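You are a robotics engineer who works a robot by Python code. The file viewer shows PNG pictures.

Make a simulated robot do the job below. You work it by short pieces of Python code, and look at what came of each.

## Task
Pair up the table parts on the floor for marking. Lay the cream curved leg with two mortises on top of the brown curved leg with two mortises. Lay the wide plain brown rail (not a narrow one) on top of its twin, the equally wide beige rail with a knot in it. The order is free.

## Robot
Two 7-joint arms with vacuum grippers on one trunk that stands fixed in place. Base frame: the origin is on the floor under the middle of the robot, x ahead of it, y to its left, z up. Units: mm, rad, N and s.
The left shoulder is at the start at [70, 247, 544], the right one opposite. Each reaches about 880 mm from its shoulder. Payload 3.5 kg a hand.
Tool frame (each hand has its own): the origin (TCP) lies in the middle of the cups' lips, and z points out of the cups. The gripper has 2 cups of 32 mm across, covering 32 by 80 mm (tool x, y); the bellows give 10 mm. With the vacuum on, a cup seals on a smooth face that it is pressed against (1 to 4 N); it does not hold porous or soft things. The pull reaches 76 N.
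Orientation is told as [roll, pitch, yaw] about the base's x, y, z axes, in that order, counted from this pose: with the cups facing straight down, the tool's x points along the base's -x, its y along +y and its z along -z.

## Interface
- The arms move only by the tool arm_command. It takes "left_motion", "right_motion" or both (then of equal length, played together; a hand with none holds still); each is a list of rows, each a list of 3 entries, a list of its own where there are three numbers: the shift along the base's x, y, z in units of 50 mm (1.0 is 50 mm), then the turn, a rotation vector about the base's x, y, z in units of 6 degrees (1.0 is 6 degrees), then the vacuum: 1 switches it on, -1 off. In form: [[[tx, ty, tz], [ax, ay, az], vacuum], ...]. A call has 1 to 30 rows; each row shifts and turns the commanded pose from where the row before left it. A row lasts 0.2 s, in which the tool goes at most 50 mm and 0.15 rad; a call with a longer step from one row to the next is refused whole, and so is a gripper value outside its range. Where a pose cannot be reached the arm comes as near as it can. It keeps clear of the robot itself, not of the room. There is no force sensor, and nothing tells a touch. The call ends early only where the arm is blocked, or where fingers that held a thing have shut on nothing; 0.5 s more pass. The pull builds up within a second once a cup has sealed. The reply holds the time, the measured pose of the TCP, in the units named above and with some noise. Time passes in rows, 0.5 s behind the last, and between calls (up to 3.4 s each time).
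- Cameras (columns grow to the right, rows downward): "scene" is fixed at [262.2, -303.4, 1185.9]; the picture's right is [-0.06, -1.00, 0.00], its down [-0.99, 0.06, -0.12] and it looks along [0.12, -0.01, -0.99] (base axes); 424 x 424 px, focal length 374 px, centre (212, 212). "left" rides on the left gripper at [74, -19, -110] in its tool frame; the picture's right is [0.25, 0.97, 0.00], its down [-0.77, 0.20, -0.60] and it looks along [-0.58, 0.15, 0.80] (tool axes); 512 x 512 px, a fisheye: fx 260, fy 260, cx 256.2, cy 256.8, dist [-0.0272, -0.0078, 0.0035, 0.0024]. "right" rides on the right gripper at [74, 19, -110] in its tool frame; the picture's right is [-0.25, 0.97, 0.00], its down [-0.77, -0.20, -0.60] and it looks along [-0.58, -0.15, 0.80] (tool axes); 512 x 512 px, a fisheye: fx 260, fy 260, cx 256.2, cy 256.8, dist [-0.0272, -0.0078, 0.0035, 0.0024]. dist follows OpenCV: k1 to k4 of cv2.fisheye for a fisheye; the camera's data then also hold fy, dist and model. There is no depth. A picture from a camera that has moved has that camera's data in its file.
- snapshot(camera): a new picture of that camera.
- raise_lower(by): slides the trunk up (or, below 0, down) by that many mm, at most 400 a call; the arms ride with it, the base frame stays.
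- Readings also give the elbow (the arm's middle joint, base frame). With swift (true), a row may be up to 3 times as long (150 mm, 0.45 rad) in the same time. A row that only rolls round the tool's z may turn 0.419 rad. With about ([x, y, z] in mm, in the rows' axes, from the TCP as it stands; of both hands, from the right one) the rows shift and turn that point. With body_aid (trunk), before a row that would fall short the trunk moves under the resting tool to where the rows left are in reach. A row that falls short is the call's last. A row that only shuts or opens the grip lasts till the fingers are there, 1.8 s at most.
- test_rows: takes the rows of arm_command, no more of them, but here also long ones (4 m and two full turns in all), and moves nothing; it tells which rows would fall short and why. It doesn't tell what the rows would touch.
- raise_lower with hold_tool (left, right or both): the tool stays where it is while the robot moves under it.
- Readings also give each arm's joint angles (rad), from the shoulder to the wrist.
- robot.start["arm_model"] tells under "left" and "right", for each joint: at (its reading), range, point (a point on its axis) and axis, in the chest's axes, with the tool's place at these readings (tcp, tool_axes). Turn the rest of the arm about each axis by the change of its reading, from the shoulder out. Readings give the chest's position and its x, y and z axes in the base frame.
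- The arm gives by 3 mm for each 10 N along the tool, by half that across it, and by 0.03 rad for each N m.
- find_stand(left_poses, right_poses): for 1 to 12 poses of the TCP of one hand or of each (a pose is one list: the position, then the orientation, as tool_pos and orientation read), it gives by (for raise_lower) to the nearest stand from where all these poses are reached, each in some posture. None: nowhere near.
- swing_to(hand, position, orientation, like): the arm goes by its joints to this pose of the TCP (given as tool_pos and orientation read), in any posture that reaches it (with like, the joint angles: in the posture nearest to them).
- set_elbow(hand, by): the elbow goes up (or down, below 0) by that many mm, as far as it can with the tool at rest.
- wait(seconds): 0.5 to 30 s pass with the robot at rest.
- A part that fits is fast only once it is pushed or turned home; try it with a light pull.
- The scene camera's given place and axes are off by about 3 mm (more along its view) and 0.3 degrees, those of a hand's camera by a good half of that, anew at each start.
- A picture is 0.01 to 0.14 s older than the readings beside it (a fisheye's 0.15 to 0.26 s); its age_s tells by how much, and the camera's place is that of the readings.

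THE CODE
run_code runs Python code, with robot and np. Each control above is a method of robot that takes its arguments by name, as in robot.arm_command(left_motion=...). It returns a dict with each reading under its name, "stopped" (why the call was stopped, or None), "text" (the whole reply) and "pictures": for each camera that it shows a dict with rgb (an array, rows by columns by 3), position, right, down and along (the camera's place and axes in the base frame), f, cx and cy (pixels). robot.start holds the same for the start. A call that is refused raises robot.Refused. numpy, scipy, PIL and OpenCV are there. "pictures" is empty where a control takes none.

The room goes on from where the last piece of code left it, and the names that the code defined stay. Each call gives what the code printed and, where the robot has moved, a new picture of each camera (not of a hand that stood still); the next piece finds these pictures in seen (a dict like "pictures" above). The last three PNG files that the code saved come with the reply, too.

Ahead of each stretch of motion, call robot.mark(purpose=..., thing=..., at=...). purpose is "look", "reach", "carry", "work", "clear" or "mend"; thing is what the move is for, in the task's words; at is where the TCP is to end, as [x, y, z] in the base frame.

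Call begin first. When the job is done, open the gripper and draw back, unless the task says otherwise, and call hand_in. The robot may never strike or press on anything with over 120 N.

Request:
begin()

```text
The code runs in /workdir/runs/start0.
time_s: 0.0
left_tool_pos: [489.8, 0.2, 321.9]
left_orientation: [0.0, 0.0, 0.0]
left_joint angles: [2.208, -0.086, 0.808, 1.724, 0.679, -0.517, 0.227]
left_elbow: [363.7, 191.6, 735.3]
right_tool_pos: [402.8, -448.8, 315.9]
right_orientation: [0.0, 0.002, 0.001]
right_joint angles: [2.529, 0.271, -0.497, 2.124, -0.087, -0.36, -0.524]
right_elbow: [287.2, -354.7, 806.3]
trunk travel left (down, up): [-40.0, 800.0]
chest position: [0.8, 0.1, 543.7]
chest axes: [[1.0, 0.0004, -0.0002], [-0.0004, 1.0, 0.0002], [0.0002, -0.0002, 1.0]]
at 0 s; pictures: scene, right, left
```

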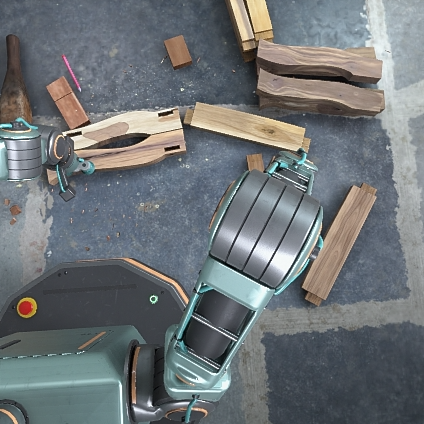

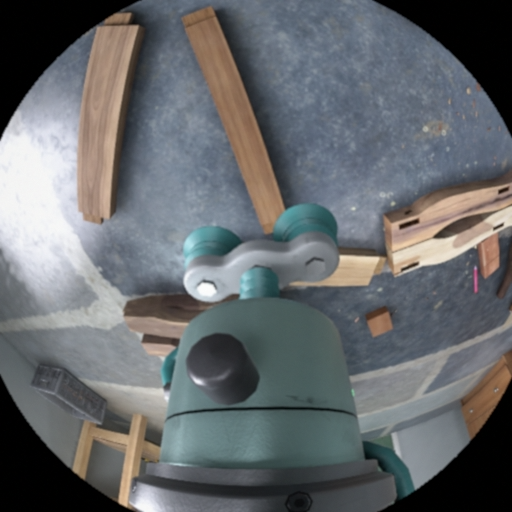

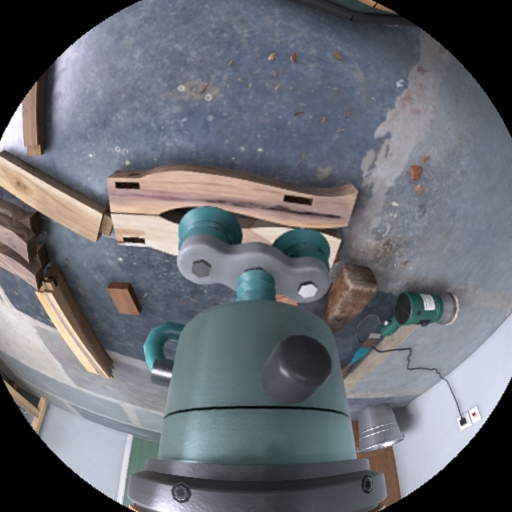

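```python
from PIL import Image
import cv2
S=robot.start
print(S.keys())
for k,p in S['pictures'].items():
    print(k,{a:(b if a!='rgb' else b.shape) for a,b in p.items()})
print(S['arm_model'])
for k,p in S['pictures'].items():
    im=Image.fromarray(p['rgb']); im.resize((im.width*3,im.height*3),Image.LANCZOS).save(f's_{k}.png')
```

```text
dict_keys(['stopped', 'text', 'time_s', 'left_tool_pos', 'left_orientation', 'left_joint angles', 'left_elbow', 'right_tool_pos', 'right_orientation', 'right_joint angles', 'right_elbow', 'trunk travel left (down, up)', 'chest position', 'chest axes', 'pictures', 'arm_model'])
scene {'position': array([ 262.2, -303.4, 1185.9]), 'right': array([-0.0604, -0.9982,  0.    ]), 'down': array([-0.9904,  0.0599, -0.1245]), 'along': array([ 0.1243, -0.0075, -0.9922]), 'f': 374.0, 'cx': 212.0, 'cy': 212.0, 'age_s': 0.092, 'rgb': (424, 424, 3)}
right {'position': array([ 330.8, -429.2,  425.7]), 'right': array([ 0.252 ,  0.9677, -0.0011]), 'down': array([ 0.7712, -0.2001,  0.6044]), 'along': array([ 0.5846, -0.1532, -0.7967]), 'f': 260.0, 'cx': 256.2, 'cy': 256.8, 'fy': 260.0, 'dist': array([-0.0272, -0.0078,  0.0035,  0.0024]), 'model': 'fisheye', 'age_s': 0.183, 'rgb': (512, 512, 3)}
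left {'position': array([418.1, -20. , 432.7]), 'right': array([-2.536e-01,  9.673e-01,  9.000e-04]), 'down': array([0.7702, 0.2014, 0.6052]), 'along': array([ 0.5853,  0.1541, -0.796 ]), 'f': 260.0, 'cx': 256.2, 'cy': 256.8, 'fy': 260.0, 'dist': array([-0.0272, -0.0078,  0.0035,  0.0024]), 'model': 'fisheye', 'age_s': 0.162, 'rgb': (512, 512, 3)}
{'left': {'at': [2.20732, -0.08552, 0.80774, 1.72421, 0.67963, -0.51749, 0.22602], 'range': [[-1.15192, 2.96706], [-0.40143, 2.56563], [-2.56563, 2.56563], [0.03491, 2.51327], [-1.46608, 1.46608], [-2.00713, 2.00713], [-3.00197, 3.00197]], 'point': [[69.9, 174.3, 0.1], [69.9, 246.8, 0.0], [155.8, 237.7, 63.5], [367.3, 193.9, 193.2], [453.7, 9.0, 35.6], [491.2, 0.4, -31.9], [491.2, 0.4, -86.9]], 'axis': [[0.0, -1.0, 0.0002], [-0.5945, 0.0001, 0.8041], [-0.8012, 0.0853, -0.5924], [0.4771, 0.6885, -0.5462], [0.847, -0.1944, 0.4949], [-0.2237, -0.9747, 0.0001], [-0.0002, 0.0001, 1.0]], 'slides': [False, False, False, False, False, False, False], 'tcp': [491.2, 0.4, -221.9], 'tool_axes': [[-1.0, -0.0004, -0.0002], [-0.0004, 1.0, -0.0001], [0.0002, -0.0001, -1.0]]}, 'right': {'at': [2.52951, 0.27, -0.49724, 2.12372, -0.08796, -0.35901, -0.52412], 'range': [[-1.15192, 2.96706], [-0.40143, 2.56563], [-2.56563, 2.56563], [0.03491, 2.51327], [-1.46608, 1.46608], [-2.00713, 2.00713], [-3.00197, 3.00197]], 'point': [[69.9, -174.1, 0.1], [69.9, -246.6, 0.1], [129.3, -275.2, 84.7], [287.8, -356.2, 263.0], [379.3, -435.1, 35.1], [403.0, -448.7, -37.6], [403.0, -448.7, -92.6]], 'axis': [[0.0, -1.0, 0.0002], [0.8185, -0.0001, -0.5745], [0.5536, -0.2666, 0.7889], [0.5251, 0.847, -0.0822], [-0.8106, 0.4684, -0.3515], [-0.5003, -0.8658, 0.0], [0.0002, 0.0, -1.0]], 'slides': [False, False, False, False, False, False, False], 'tcp': [403.0, -448.7,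 -227.6], 'tool_axes': [[-1.0, -0.0002, -0.0002], [-0.0002, 1.0, 0.0], [0.0002, 0.0, -1.0]]}}
at 0 s; pictures: s_scene.png, s_right.png, s_left.png
```

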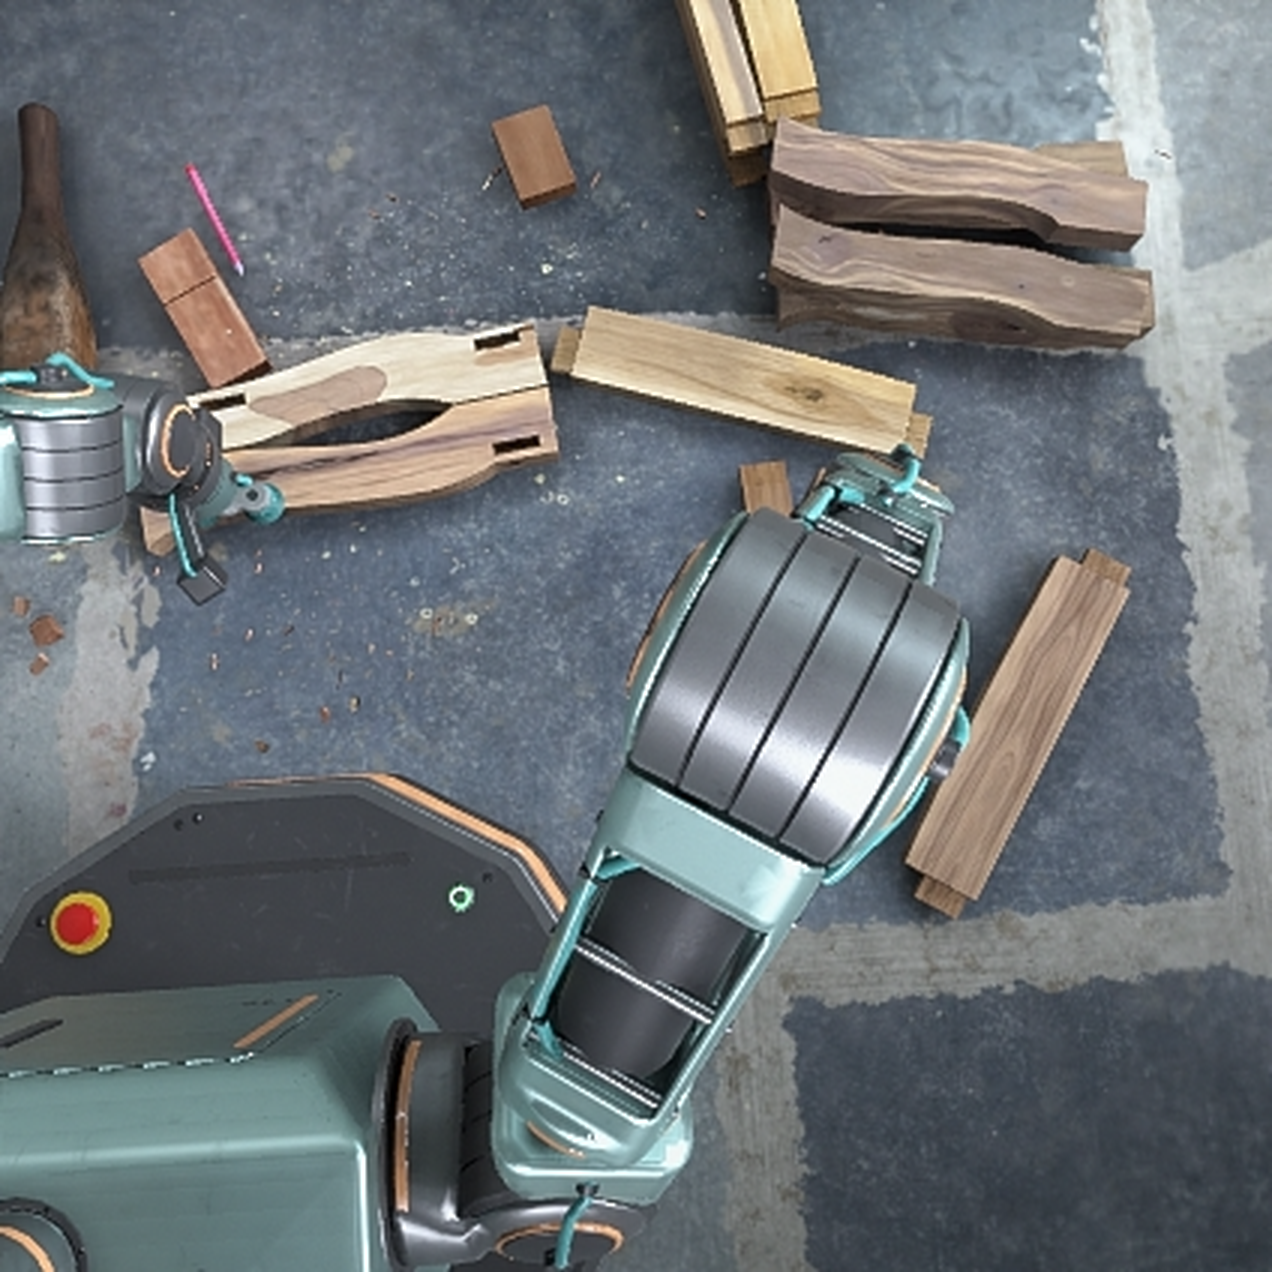

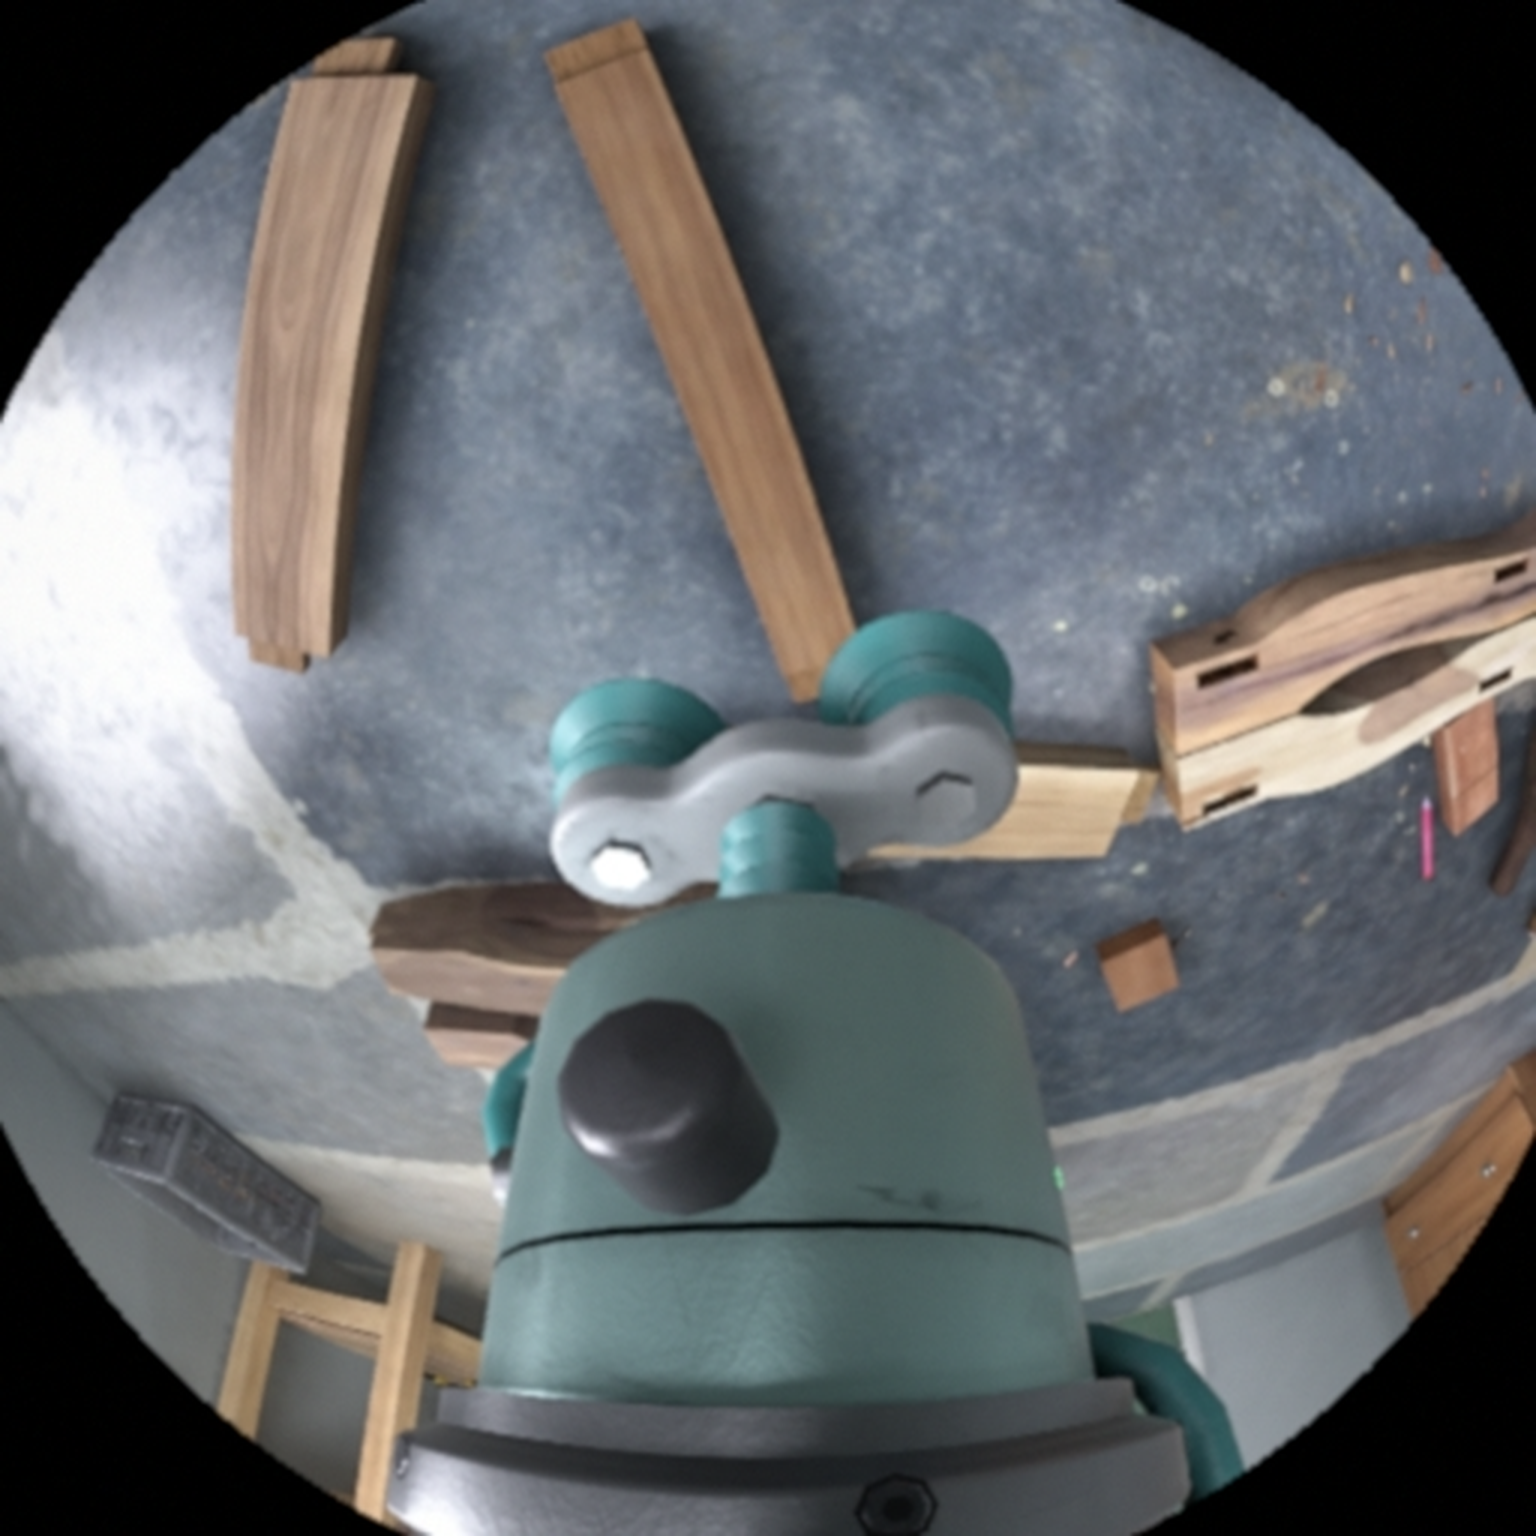

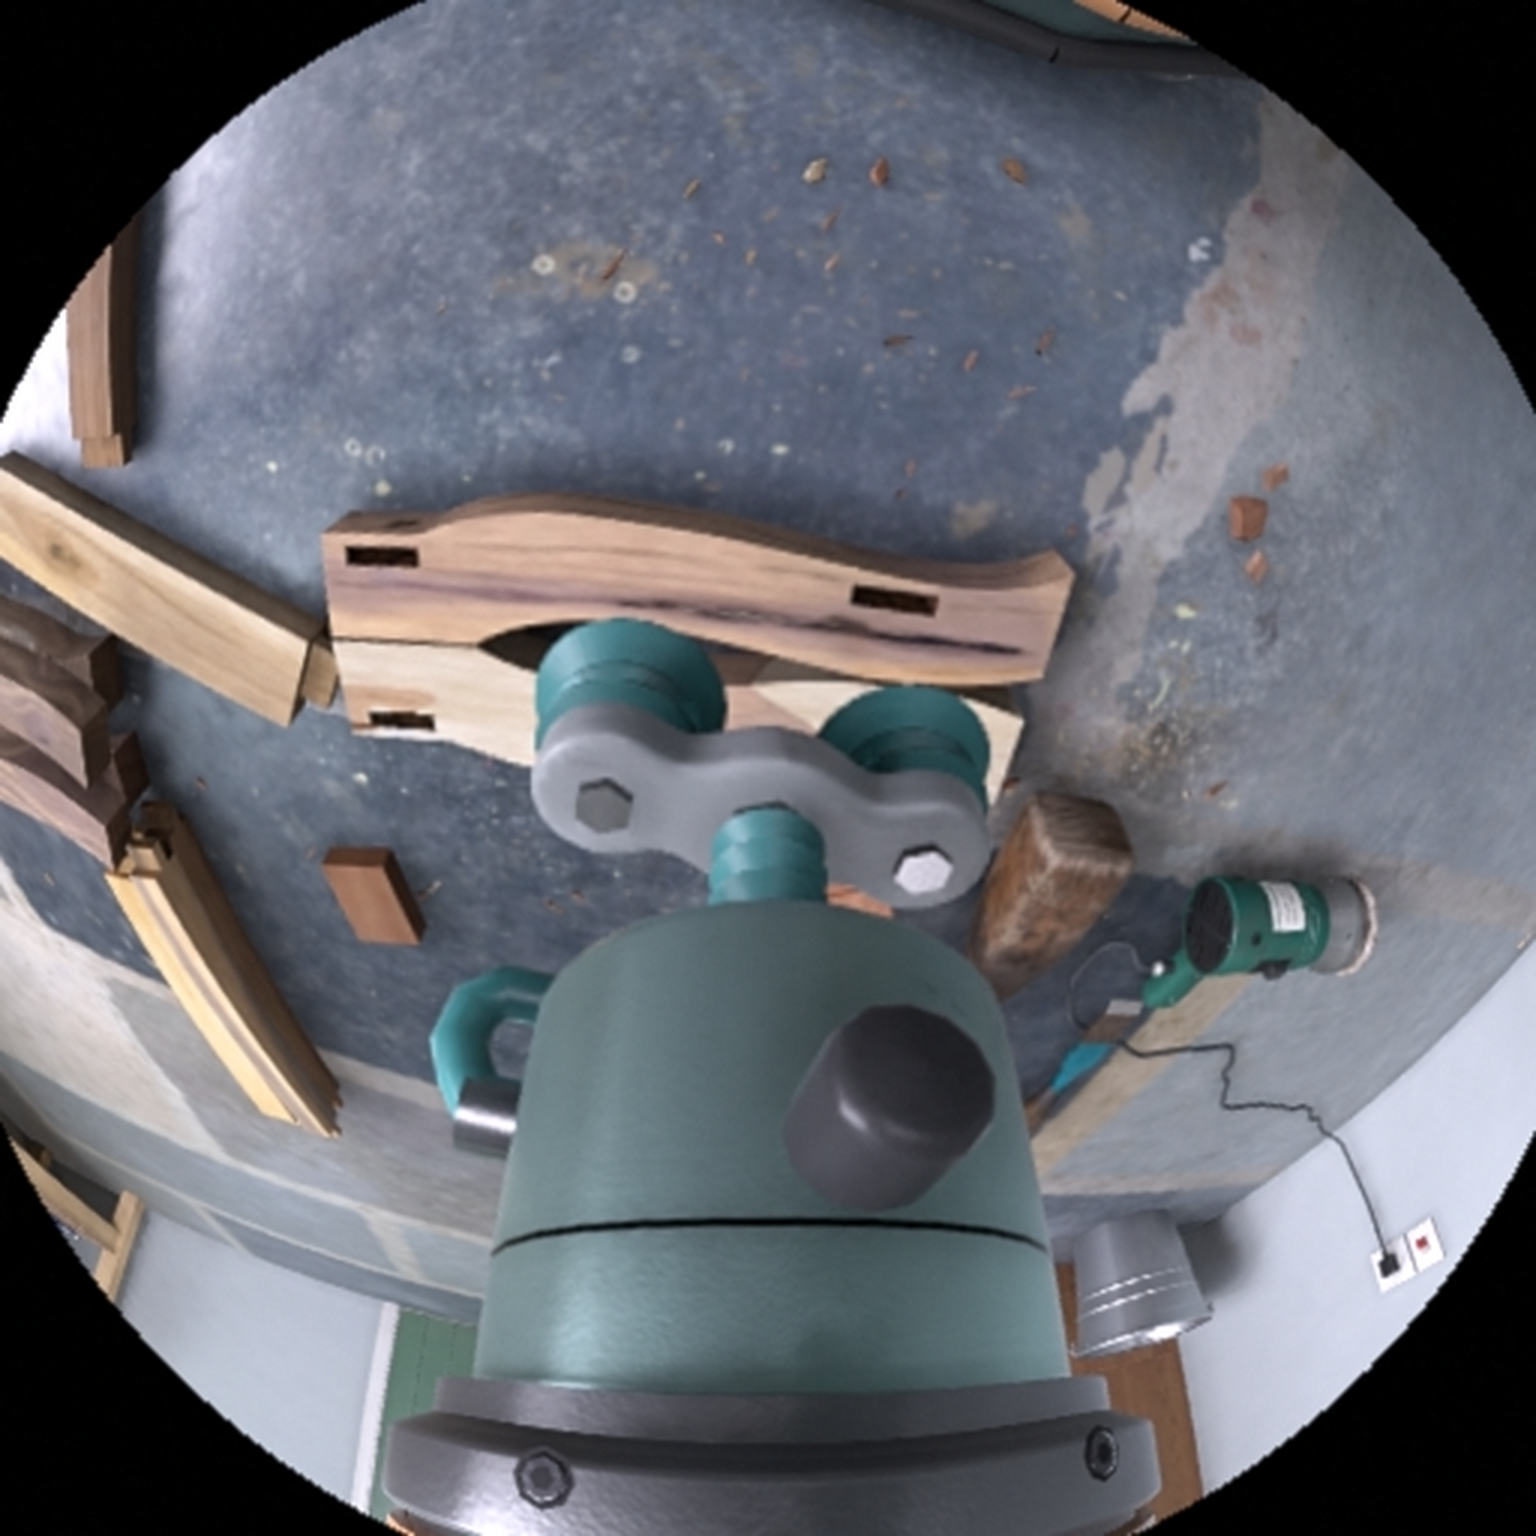

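```python
from scipy.spatial.transform import Rotation as Rot
from scipy.optimize import least_squares
from PIL import ImageDraw
def Rm(p): 
    M=np.array([p['right'],p['down'],p['along']],float)
    u,s,vt=np.linalg.svd(M); return u@vt
def proj(p,P):
    P=np.asarray(P,float); q=(P-p['position'])@Rm(p).T
    if p.get('model')=='fisheye':
        r=np.hypot(q[...,0],q[...,1]); th=np.arctan2(r,q[...,2]); k=p['dist']
        td=th*(1+k[0]*th**2+k[1]*th**4+k[2]*th**6+k[3]*th**8)
        s=td/np.maximum(r,1e-9)
        return np.stack([p['cx']+p['f']*q[...,0]*s,p['cy']+p['fy']*q[...,1]*s],-1)
    return np.stack([p['cx']+p['f']*q[...,0]/q[...,2],p['cy']+p['f']*q[...,1]/q[...,2]],-1)
def ray(p,uv):
    x=(uv[0]-p['cx'])/p['f']; y=(uv[1]-p['cy'])/p.get('fy',p['f'])
    if p.get('model')=='fisheye':
        td=np.hypot(x,y); th=td; k=p['dist']
        for i in range(30): th=td/(1+k[0]*th**2+k[1]*th**4+k[2]*th**6+k[3]*th**8)
        d=np.array([x/td*np.sin(th),y/td*np.sin(th),np.cos(th)])
    else: d=np.array([x,y,1.]); d/=np.linalg.norm(d)
    return d@Rm(p)
def onz(p,uv,z):
    d=ray(p,uv); return p['position']+d*(z-p['position'][2])/d[2]
def tri(obs):
    A=np.zeros((3,3));b=np.zeros(3)
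    for p,uv in obs:
        d=ray(p,uv); M=np.eye(3)-np.outer(d,d); A+=M; b+=M@p['position']
    X=np.linalg.solve(A,b)
    return X.round(1),[ (proj(p,X)-np.array(uv)).round(1) for p,uv in obs]
def ortho(p,z,x0,x1,y0,y1,s=2.0,grid=50):
    # picture: up=+x, left=+y
    xs=x1-(np.arange(int((x1-x0)*s))+.5)/s; ys=y1-(np.arange(int((y1-y0)*s))+.5)/s
    X,Y=np.meshgrid(xs,ys,indexing='ij'); uv=proj(p,np.stack([X,Y,np.full_like(X,z)],-1)).astype(np.float32)
    im=Image.fromarray(cv2.remap(p['rgb'],uv[...,0],uv[...,1],cv2.INTER_CUBIC))
    if grid:
        d=ImageDraw.Draw(im)
        for x in range(int(np.ceil(x0/grid))*grid,int(x1)+1,grid):
            d.text((2,(x1-x)*s),str(x),fill=(255,255,0))
            for y in range(int(np.ceil(y0/grid))*grid,int(y1)+1,grid):
                u,v=(y1-y)*s,(x1-x)*s; d.line([u-4,v,u+4,v],fill=(255,0,0)); d.line([u,v-4,u,v+4],fill=(255,0,0))
        for y in range(int(np.ceil(y0/grid))*grid,int(y1)+1,grid): d.text(((y1-y)*s,2),str(y),fill=(255,255,0))
    return im
P0=S['pictures']; sc,L,R=P0['scene'],P0['left'],P0['right']
def t3(u,v): return ((u+.5)/3-.5,(v+.5)/3-.5)
print('brown mortise',tri([(sc,t3(516,445)),(L,t3(381,556)),(R,t3(1227,673))]))
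print('cream mortise',tri([(sc,t3(497,341)),(L,t3(402,720)),(R,t3(1230,800))]))
print('cream mortise2',tri([(sc,t3(223,403)),(R,t3(1495,681))]))
print('brown mortise2',tri([(L,t3(894,600)),(R,t3(1511,572))]))
print('washer',tri([(sc,t3(427,613)),(L,t3(625,292)),(R,t3(1332,398))]))
print('washer',tri([(sc,t3(472,619)),(L,t3(543,264)),(R,t3(1277,387))]))
print('knot',tri([(sc,t3(810,394)),(L,t3(58,550))]))
print('beige corner',tri([(sc,t3(590,307)),(L,t3(289,726)),(R,t3(1107,855))]))
print('beige corner',tri([(sc,t3(572,372)),(L,t3(308,643)),(R,t3(1138,768))]))
for a,b in [((1060,556),(332,655)),((1130,590),(237,634)),((976,900),(293,82)),((907,862),(418,76))]:
    print('brown rail',tri([(sc,t3(*a)),(R,t3(*b))]))
ortho(sc,45,380,720,-250,250,2.5).save('a.png');ortho(L,45,380,720,-250,250,2.5).save('b.png');ortho(R,25,50,700,-900,-150,1.8).save('c.png')
```

```text
brown mortise (array([ 611.7, -199. ,   43.1]), [array([0.5, 1.2]), array([0.8, 0.8]), array([0. , 1.3])])
cream mortise (array([ 726. , -183.8,   42.9]), [array([0.4, 1.4]), array([1.1, 0.8]), array([-0.4,  1.5])])
cream mortise2 (array([679.1, 111.5,  38. ]), [array([-0.3,  0.8]), array([-0.4,  1. ])])
brown mortise2 (array([570.2,  91.5,  44.2]), [array([ 0.5, -1. ]), array([-0. ,  0.8])])
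washer (array([445.8, -90.7,   4.5]), [array([-0. ,  1.1]), array([ 0.2, -0. ]), array([0. , 1.8])])
washer (array([ 436.6, -138.5,    5.3]), [array([0., 1.]), array([0.1, 0.1]), array([0.1, 1.6])])
knot (array([ 648.9, -511.9,   36.5]), [array([0.4, 1.7]), array([0.1, 2.4])])
beige corner (array([ 761.1, -282.9,   33.9]), [array([-0. ,  1.5]), array([0.8, 1.1]), array([-0.9,  1.4])])
beige corner (array([ 689.1, -260. ,   30.6]), [array([0.1, 2.1]), array([1.3, 0.7]), array([-0.8,  2.9])])
brown rail (array([ 465.9, -766.1,   15.6]), [array([0.3, 0.7]), array([0.8, 0.8])])
brown rail (array([ 423.5, -833.6,   20.3]), [array([0.2, 1. ]), array([0.7, 1.2])])
brown rail (array([ 119.4, -632.4,   38.5]), [array([-0.8,  0.4]), array([-1.1,  1.2])])
brown rail (array([ 161.3, -565. ,   41.8]), [array([-1.1,  0.4]), array([-2. ,  1.4])])
at 0 s; pictures: a.png, b.png, c.png
```

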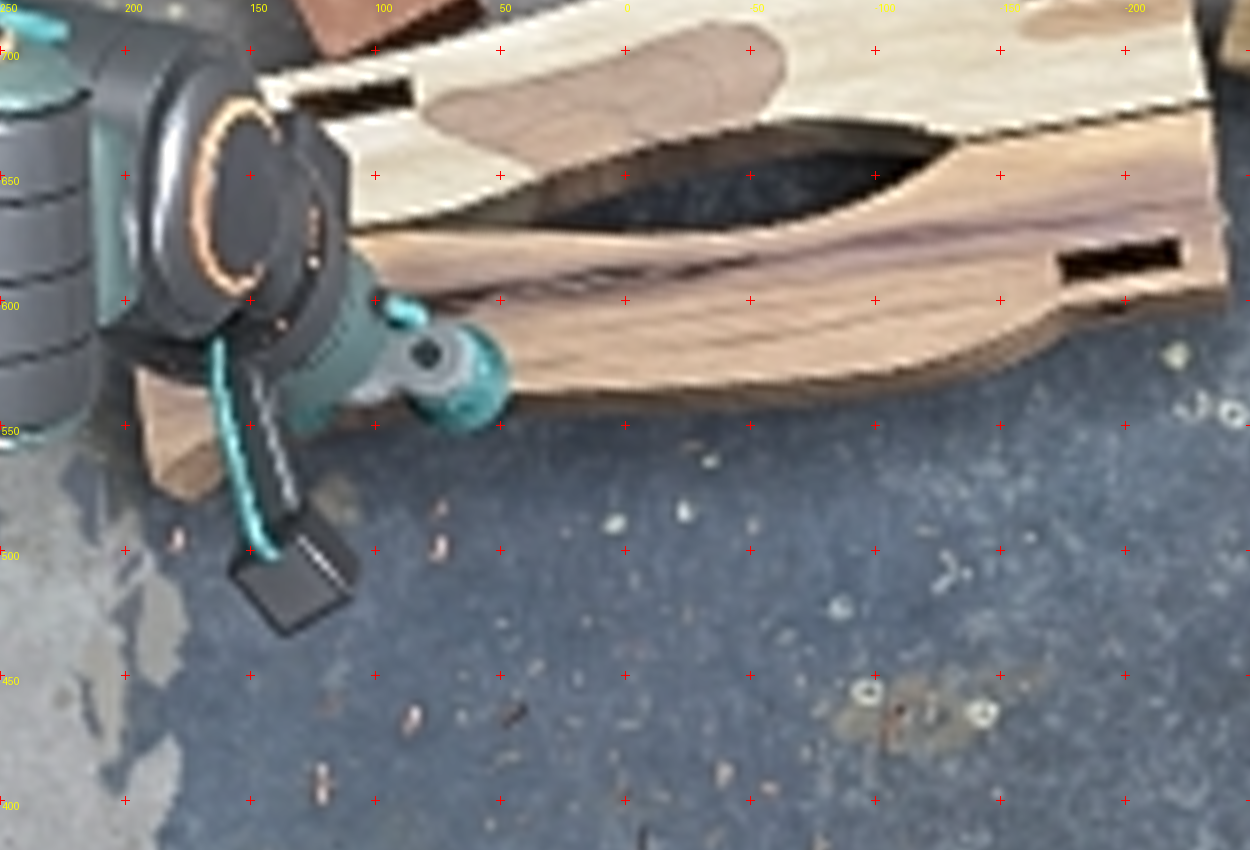

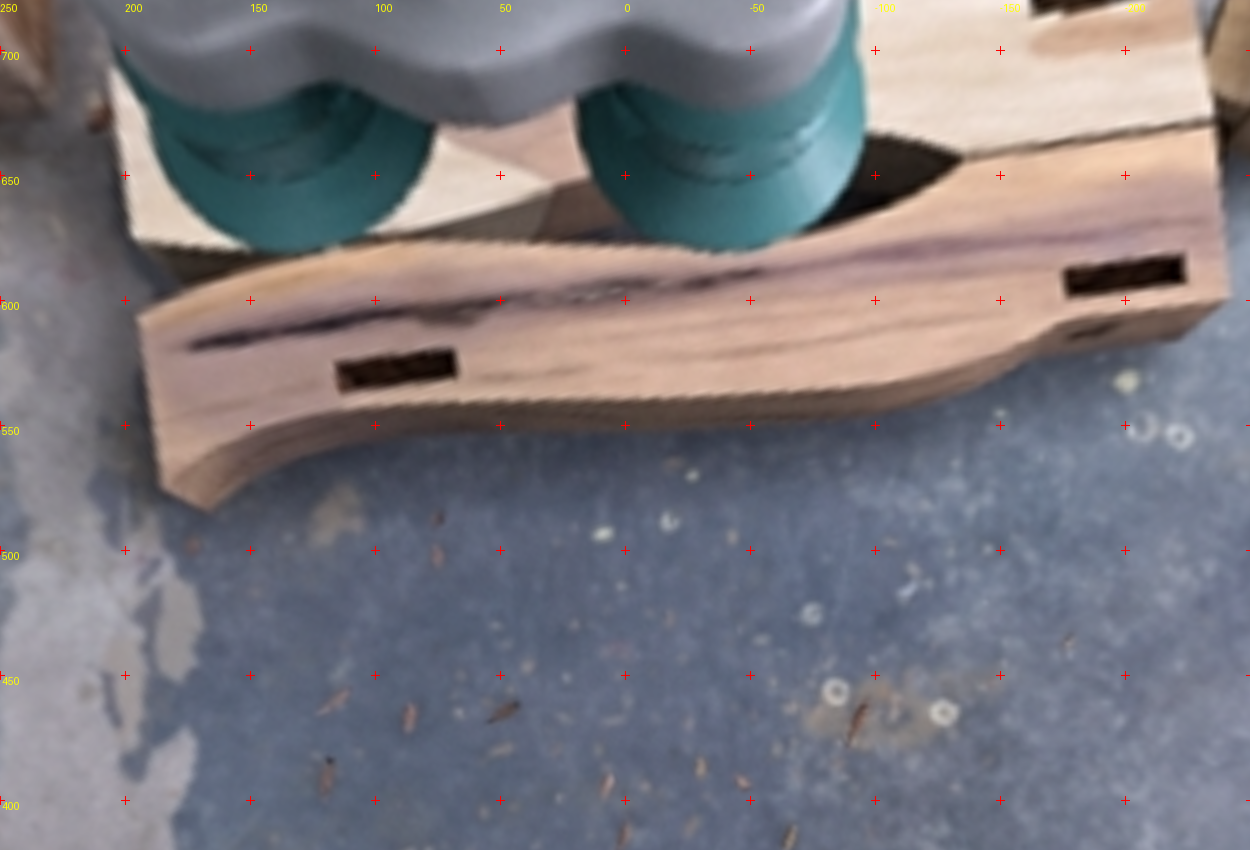

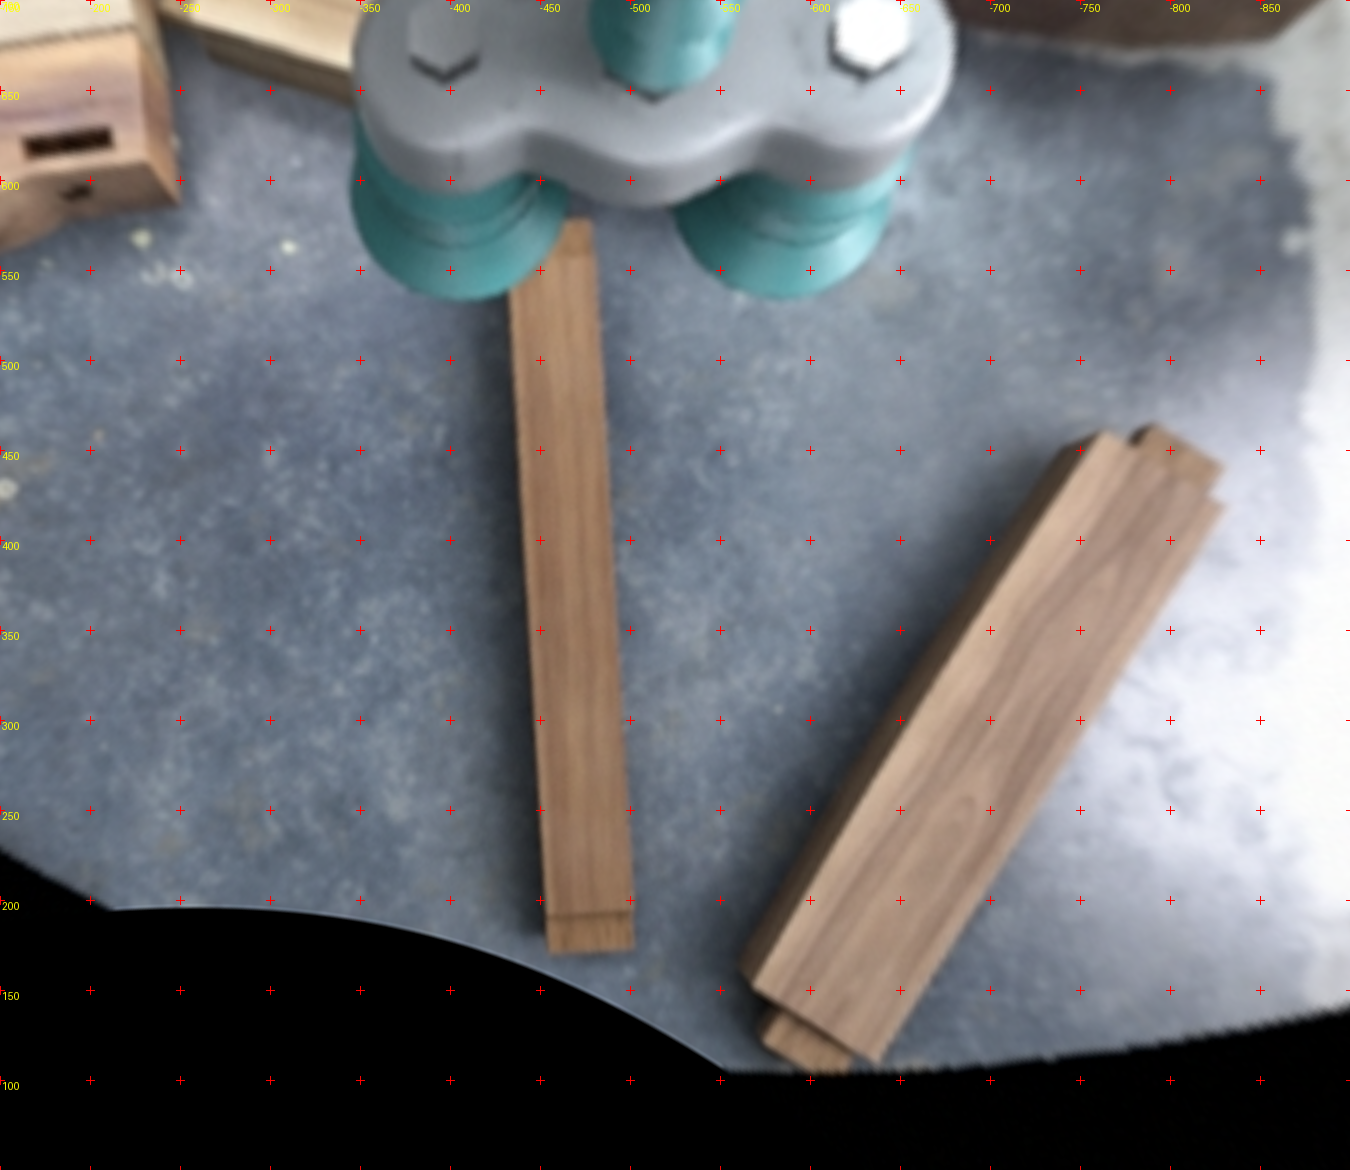

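```python
def avgshot(cam,n=8):
    ps=[];rs=[]
    for i in range(n):
        r=robot.snapshot(camera=cam); ps.append(r['pictures'][cam]); rs.append(r)
    p=dict(ps[-1]); p['rgb']=np.clip(np.mean([q['rgb'].astype(float) for q in ps],0)+.5,0,255).astype(np.uint8)
    for k in ['position','right','down','along']: p[k]=np.mean([q[k] for q in ps],0)
    return p,ps,rs
r=robot.snapshot(camera='left'); print(r['text']); print({k:v for k,v in r['pictures']['left'].items() if k!='rgb'})
r=robot.snapshot(camera='left'); print(r['text']); print({k:v for k,v in r['pictures']['left'].items() if k!='rgb'})
```

```text
taken
{'position': array([418.1, -20. , 432.7]), 'right': array([-2.536e-01,  9.673e-01,  9.000e-04]), 'down': array([0.7702, 0.2014, 0.6052]), 'along': array([ 0.5853,  0.1541, -0.796 ]), 'f': 260.0, 'cx': 256.2, 'cy': 256.8, 'fy': 260.0, 'dist': array([-0.0272, -0.0078,  0.0035,  0.0024]), 'model': 'fisheye', 'age_s': 0.162}
taken
{'position': array([418.1, -20. , 432.7]), 'right': array([-2.536e-01,  9.673e-01,  9.000e-04]), 'down': array([0.7702, 0.2014, 0.6052]), 'along': array([ 0.5853,  0.1541, -0.796 ]), 'f': 260.0, 'cx': 256.2, 'cy': 256.8, 'fy': 260.0, 'dist': array([-0.0272, -0.0078,  0.0035,  0.0024]), 'model': 'fisheye', 'age_s': 0.162}
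at 0 s; pictures: none, as the robot has not moved
```

```python
scA,ps,_=avgshot('scene',6); print(np.abs(ps[0]['rgb'].astype(int)-ps[1]['rgb']).mean())
LA,ps,_=avgshot('left',6); print(np.abs(ps[0]['rgb'].astype(int)-ps[1]['rgb']).mean())
RA,ps,_=avgshot('right',6)
ortho(scA,0,50,1000,-950,350,1.1,100).save('a.png');ortho(LA,0,50,1000,-950,350,1.1,100).save('b.png');ortho(RA,0,50,1000,-950,350,1.1,100).save('c.png')
```

```text
0.7980857659902694
6.354026794433594
at 0 s; pictures: a.png, b.png, c.png
```

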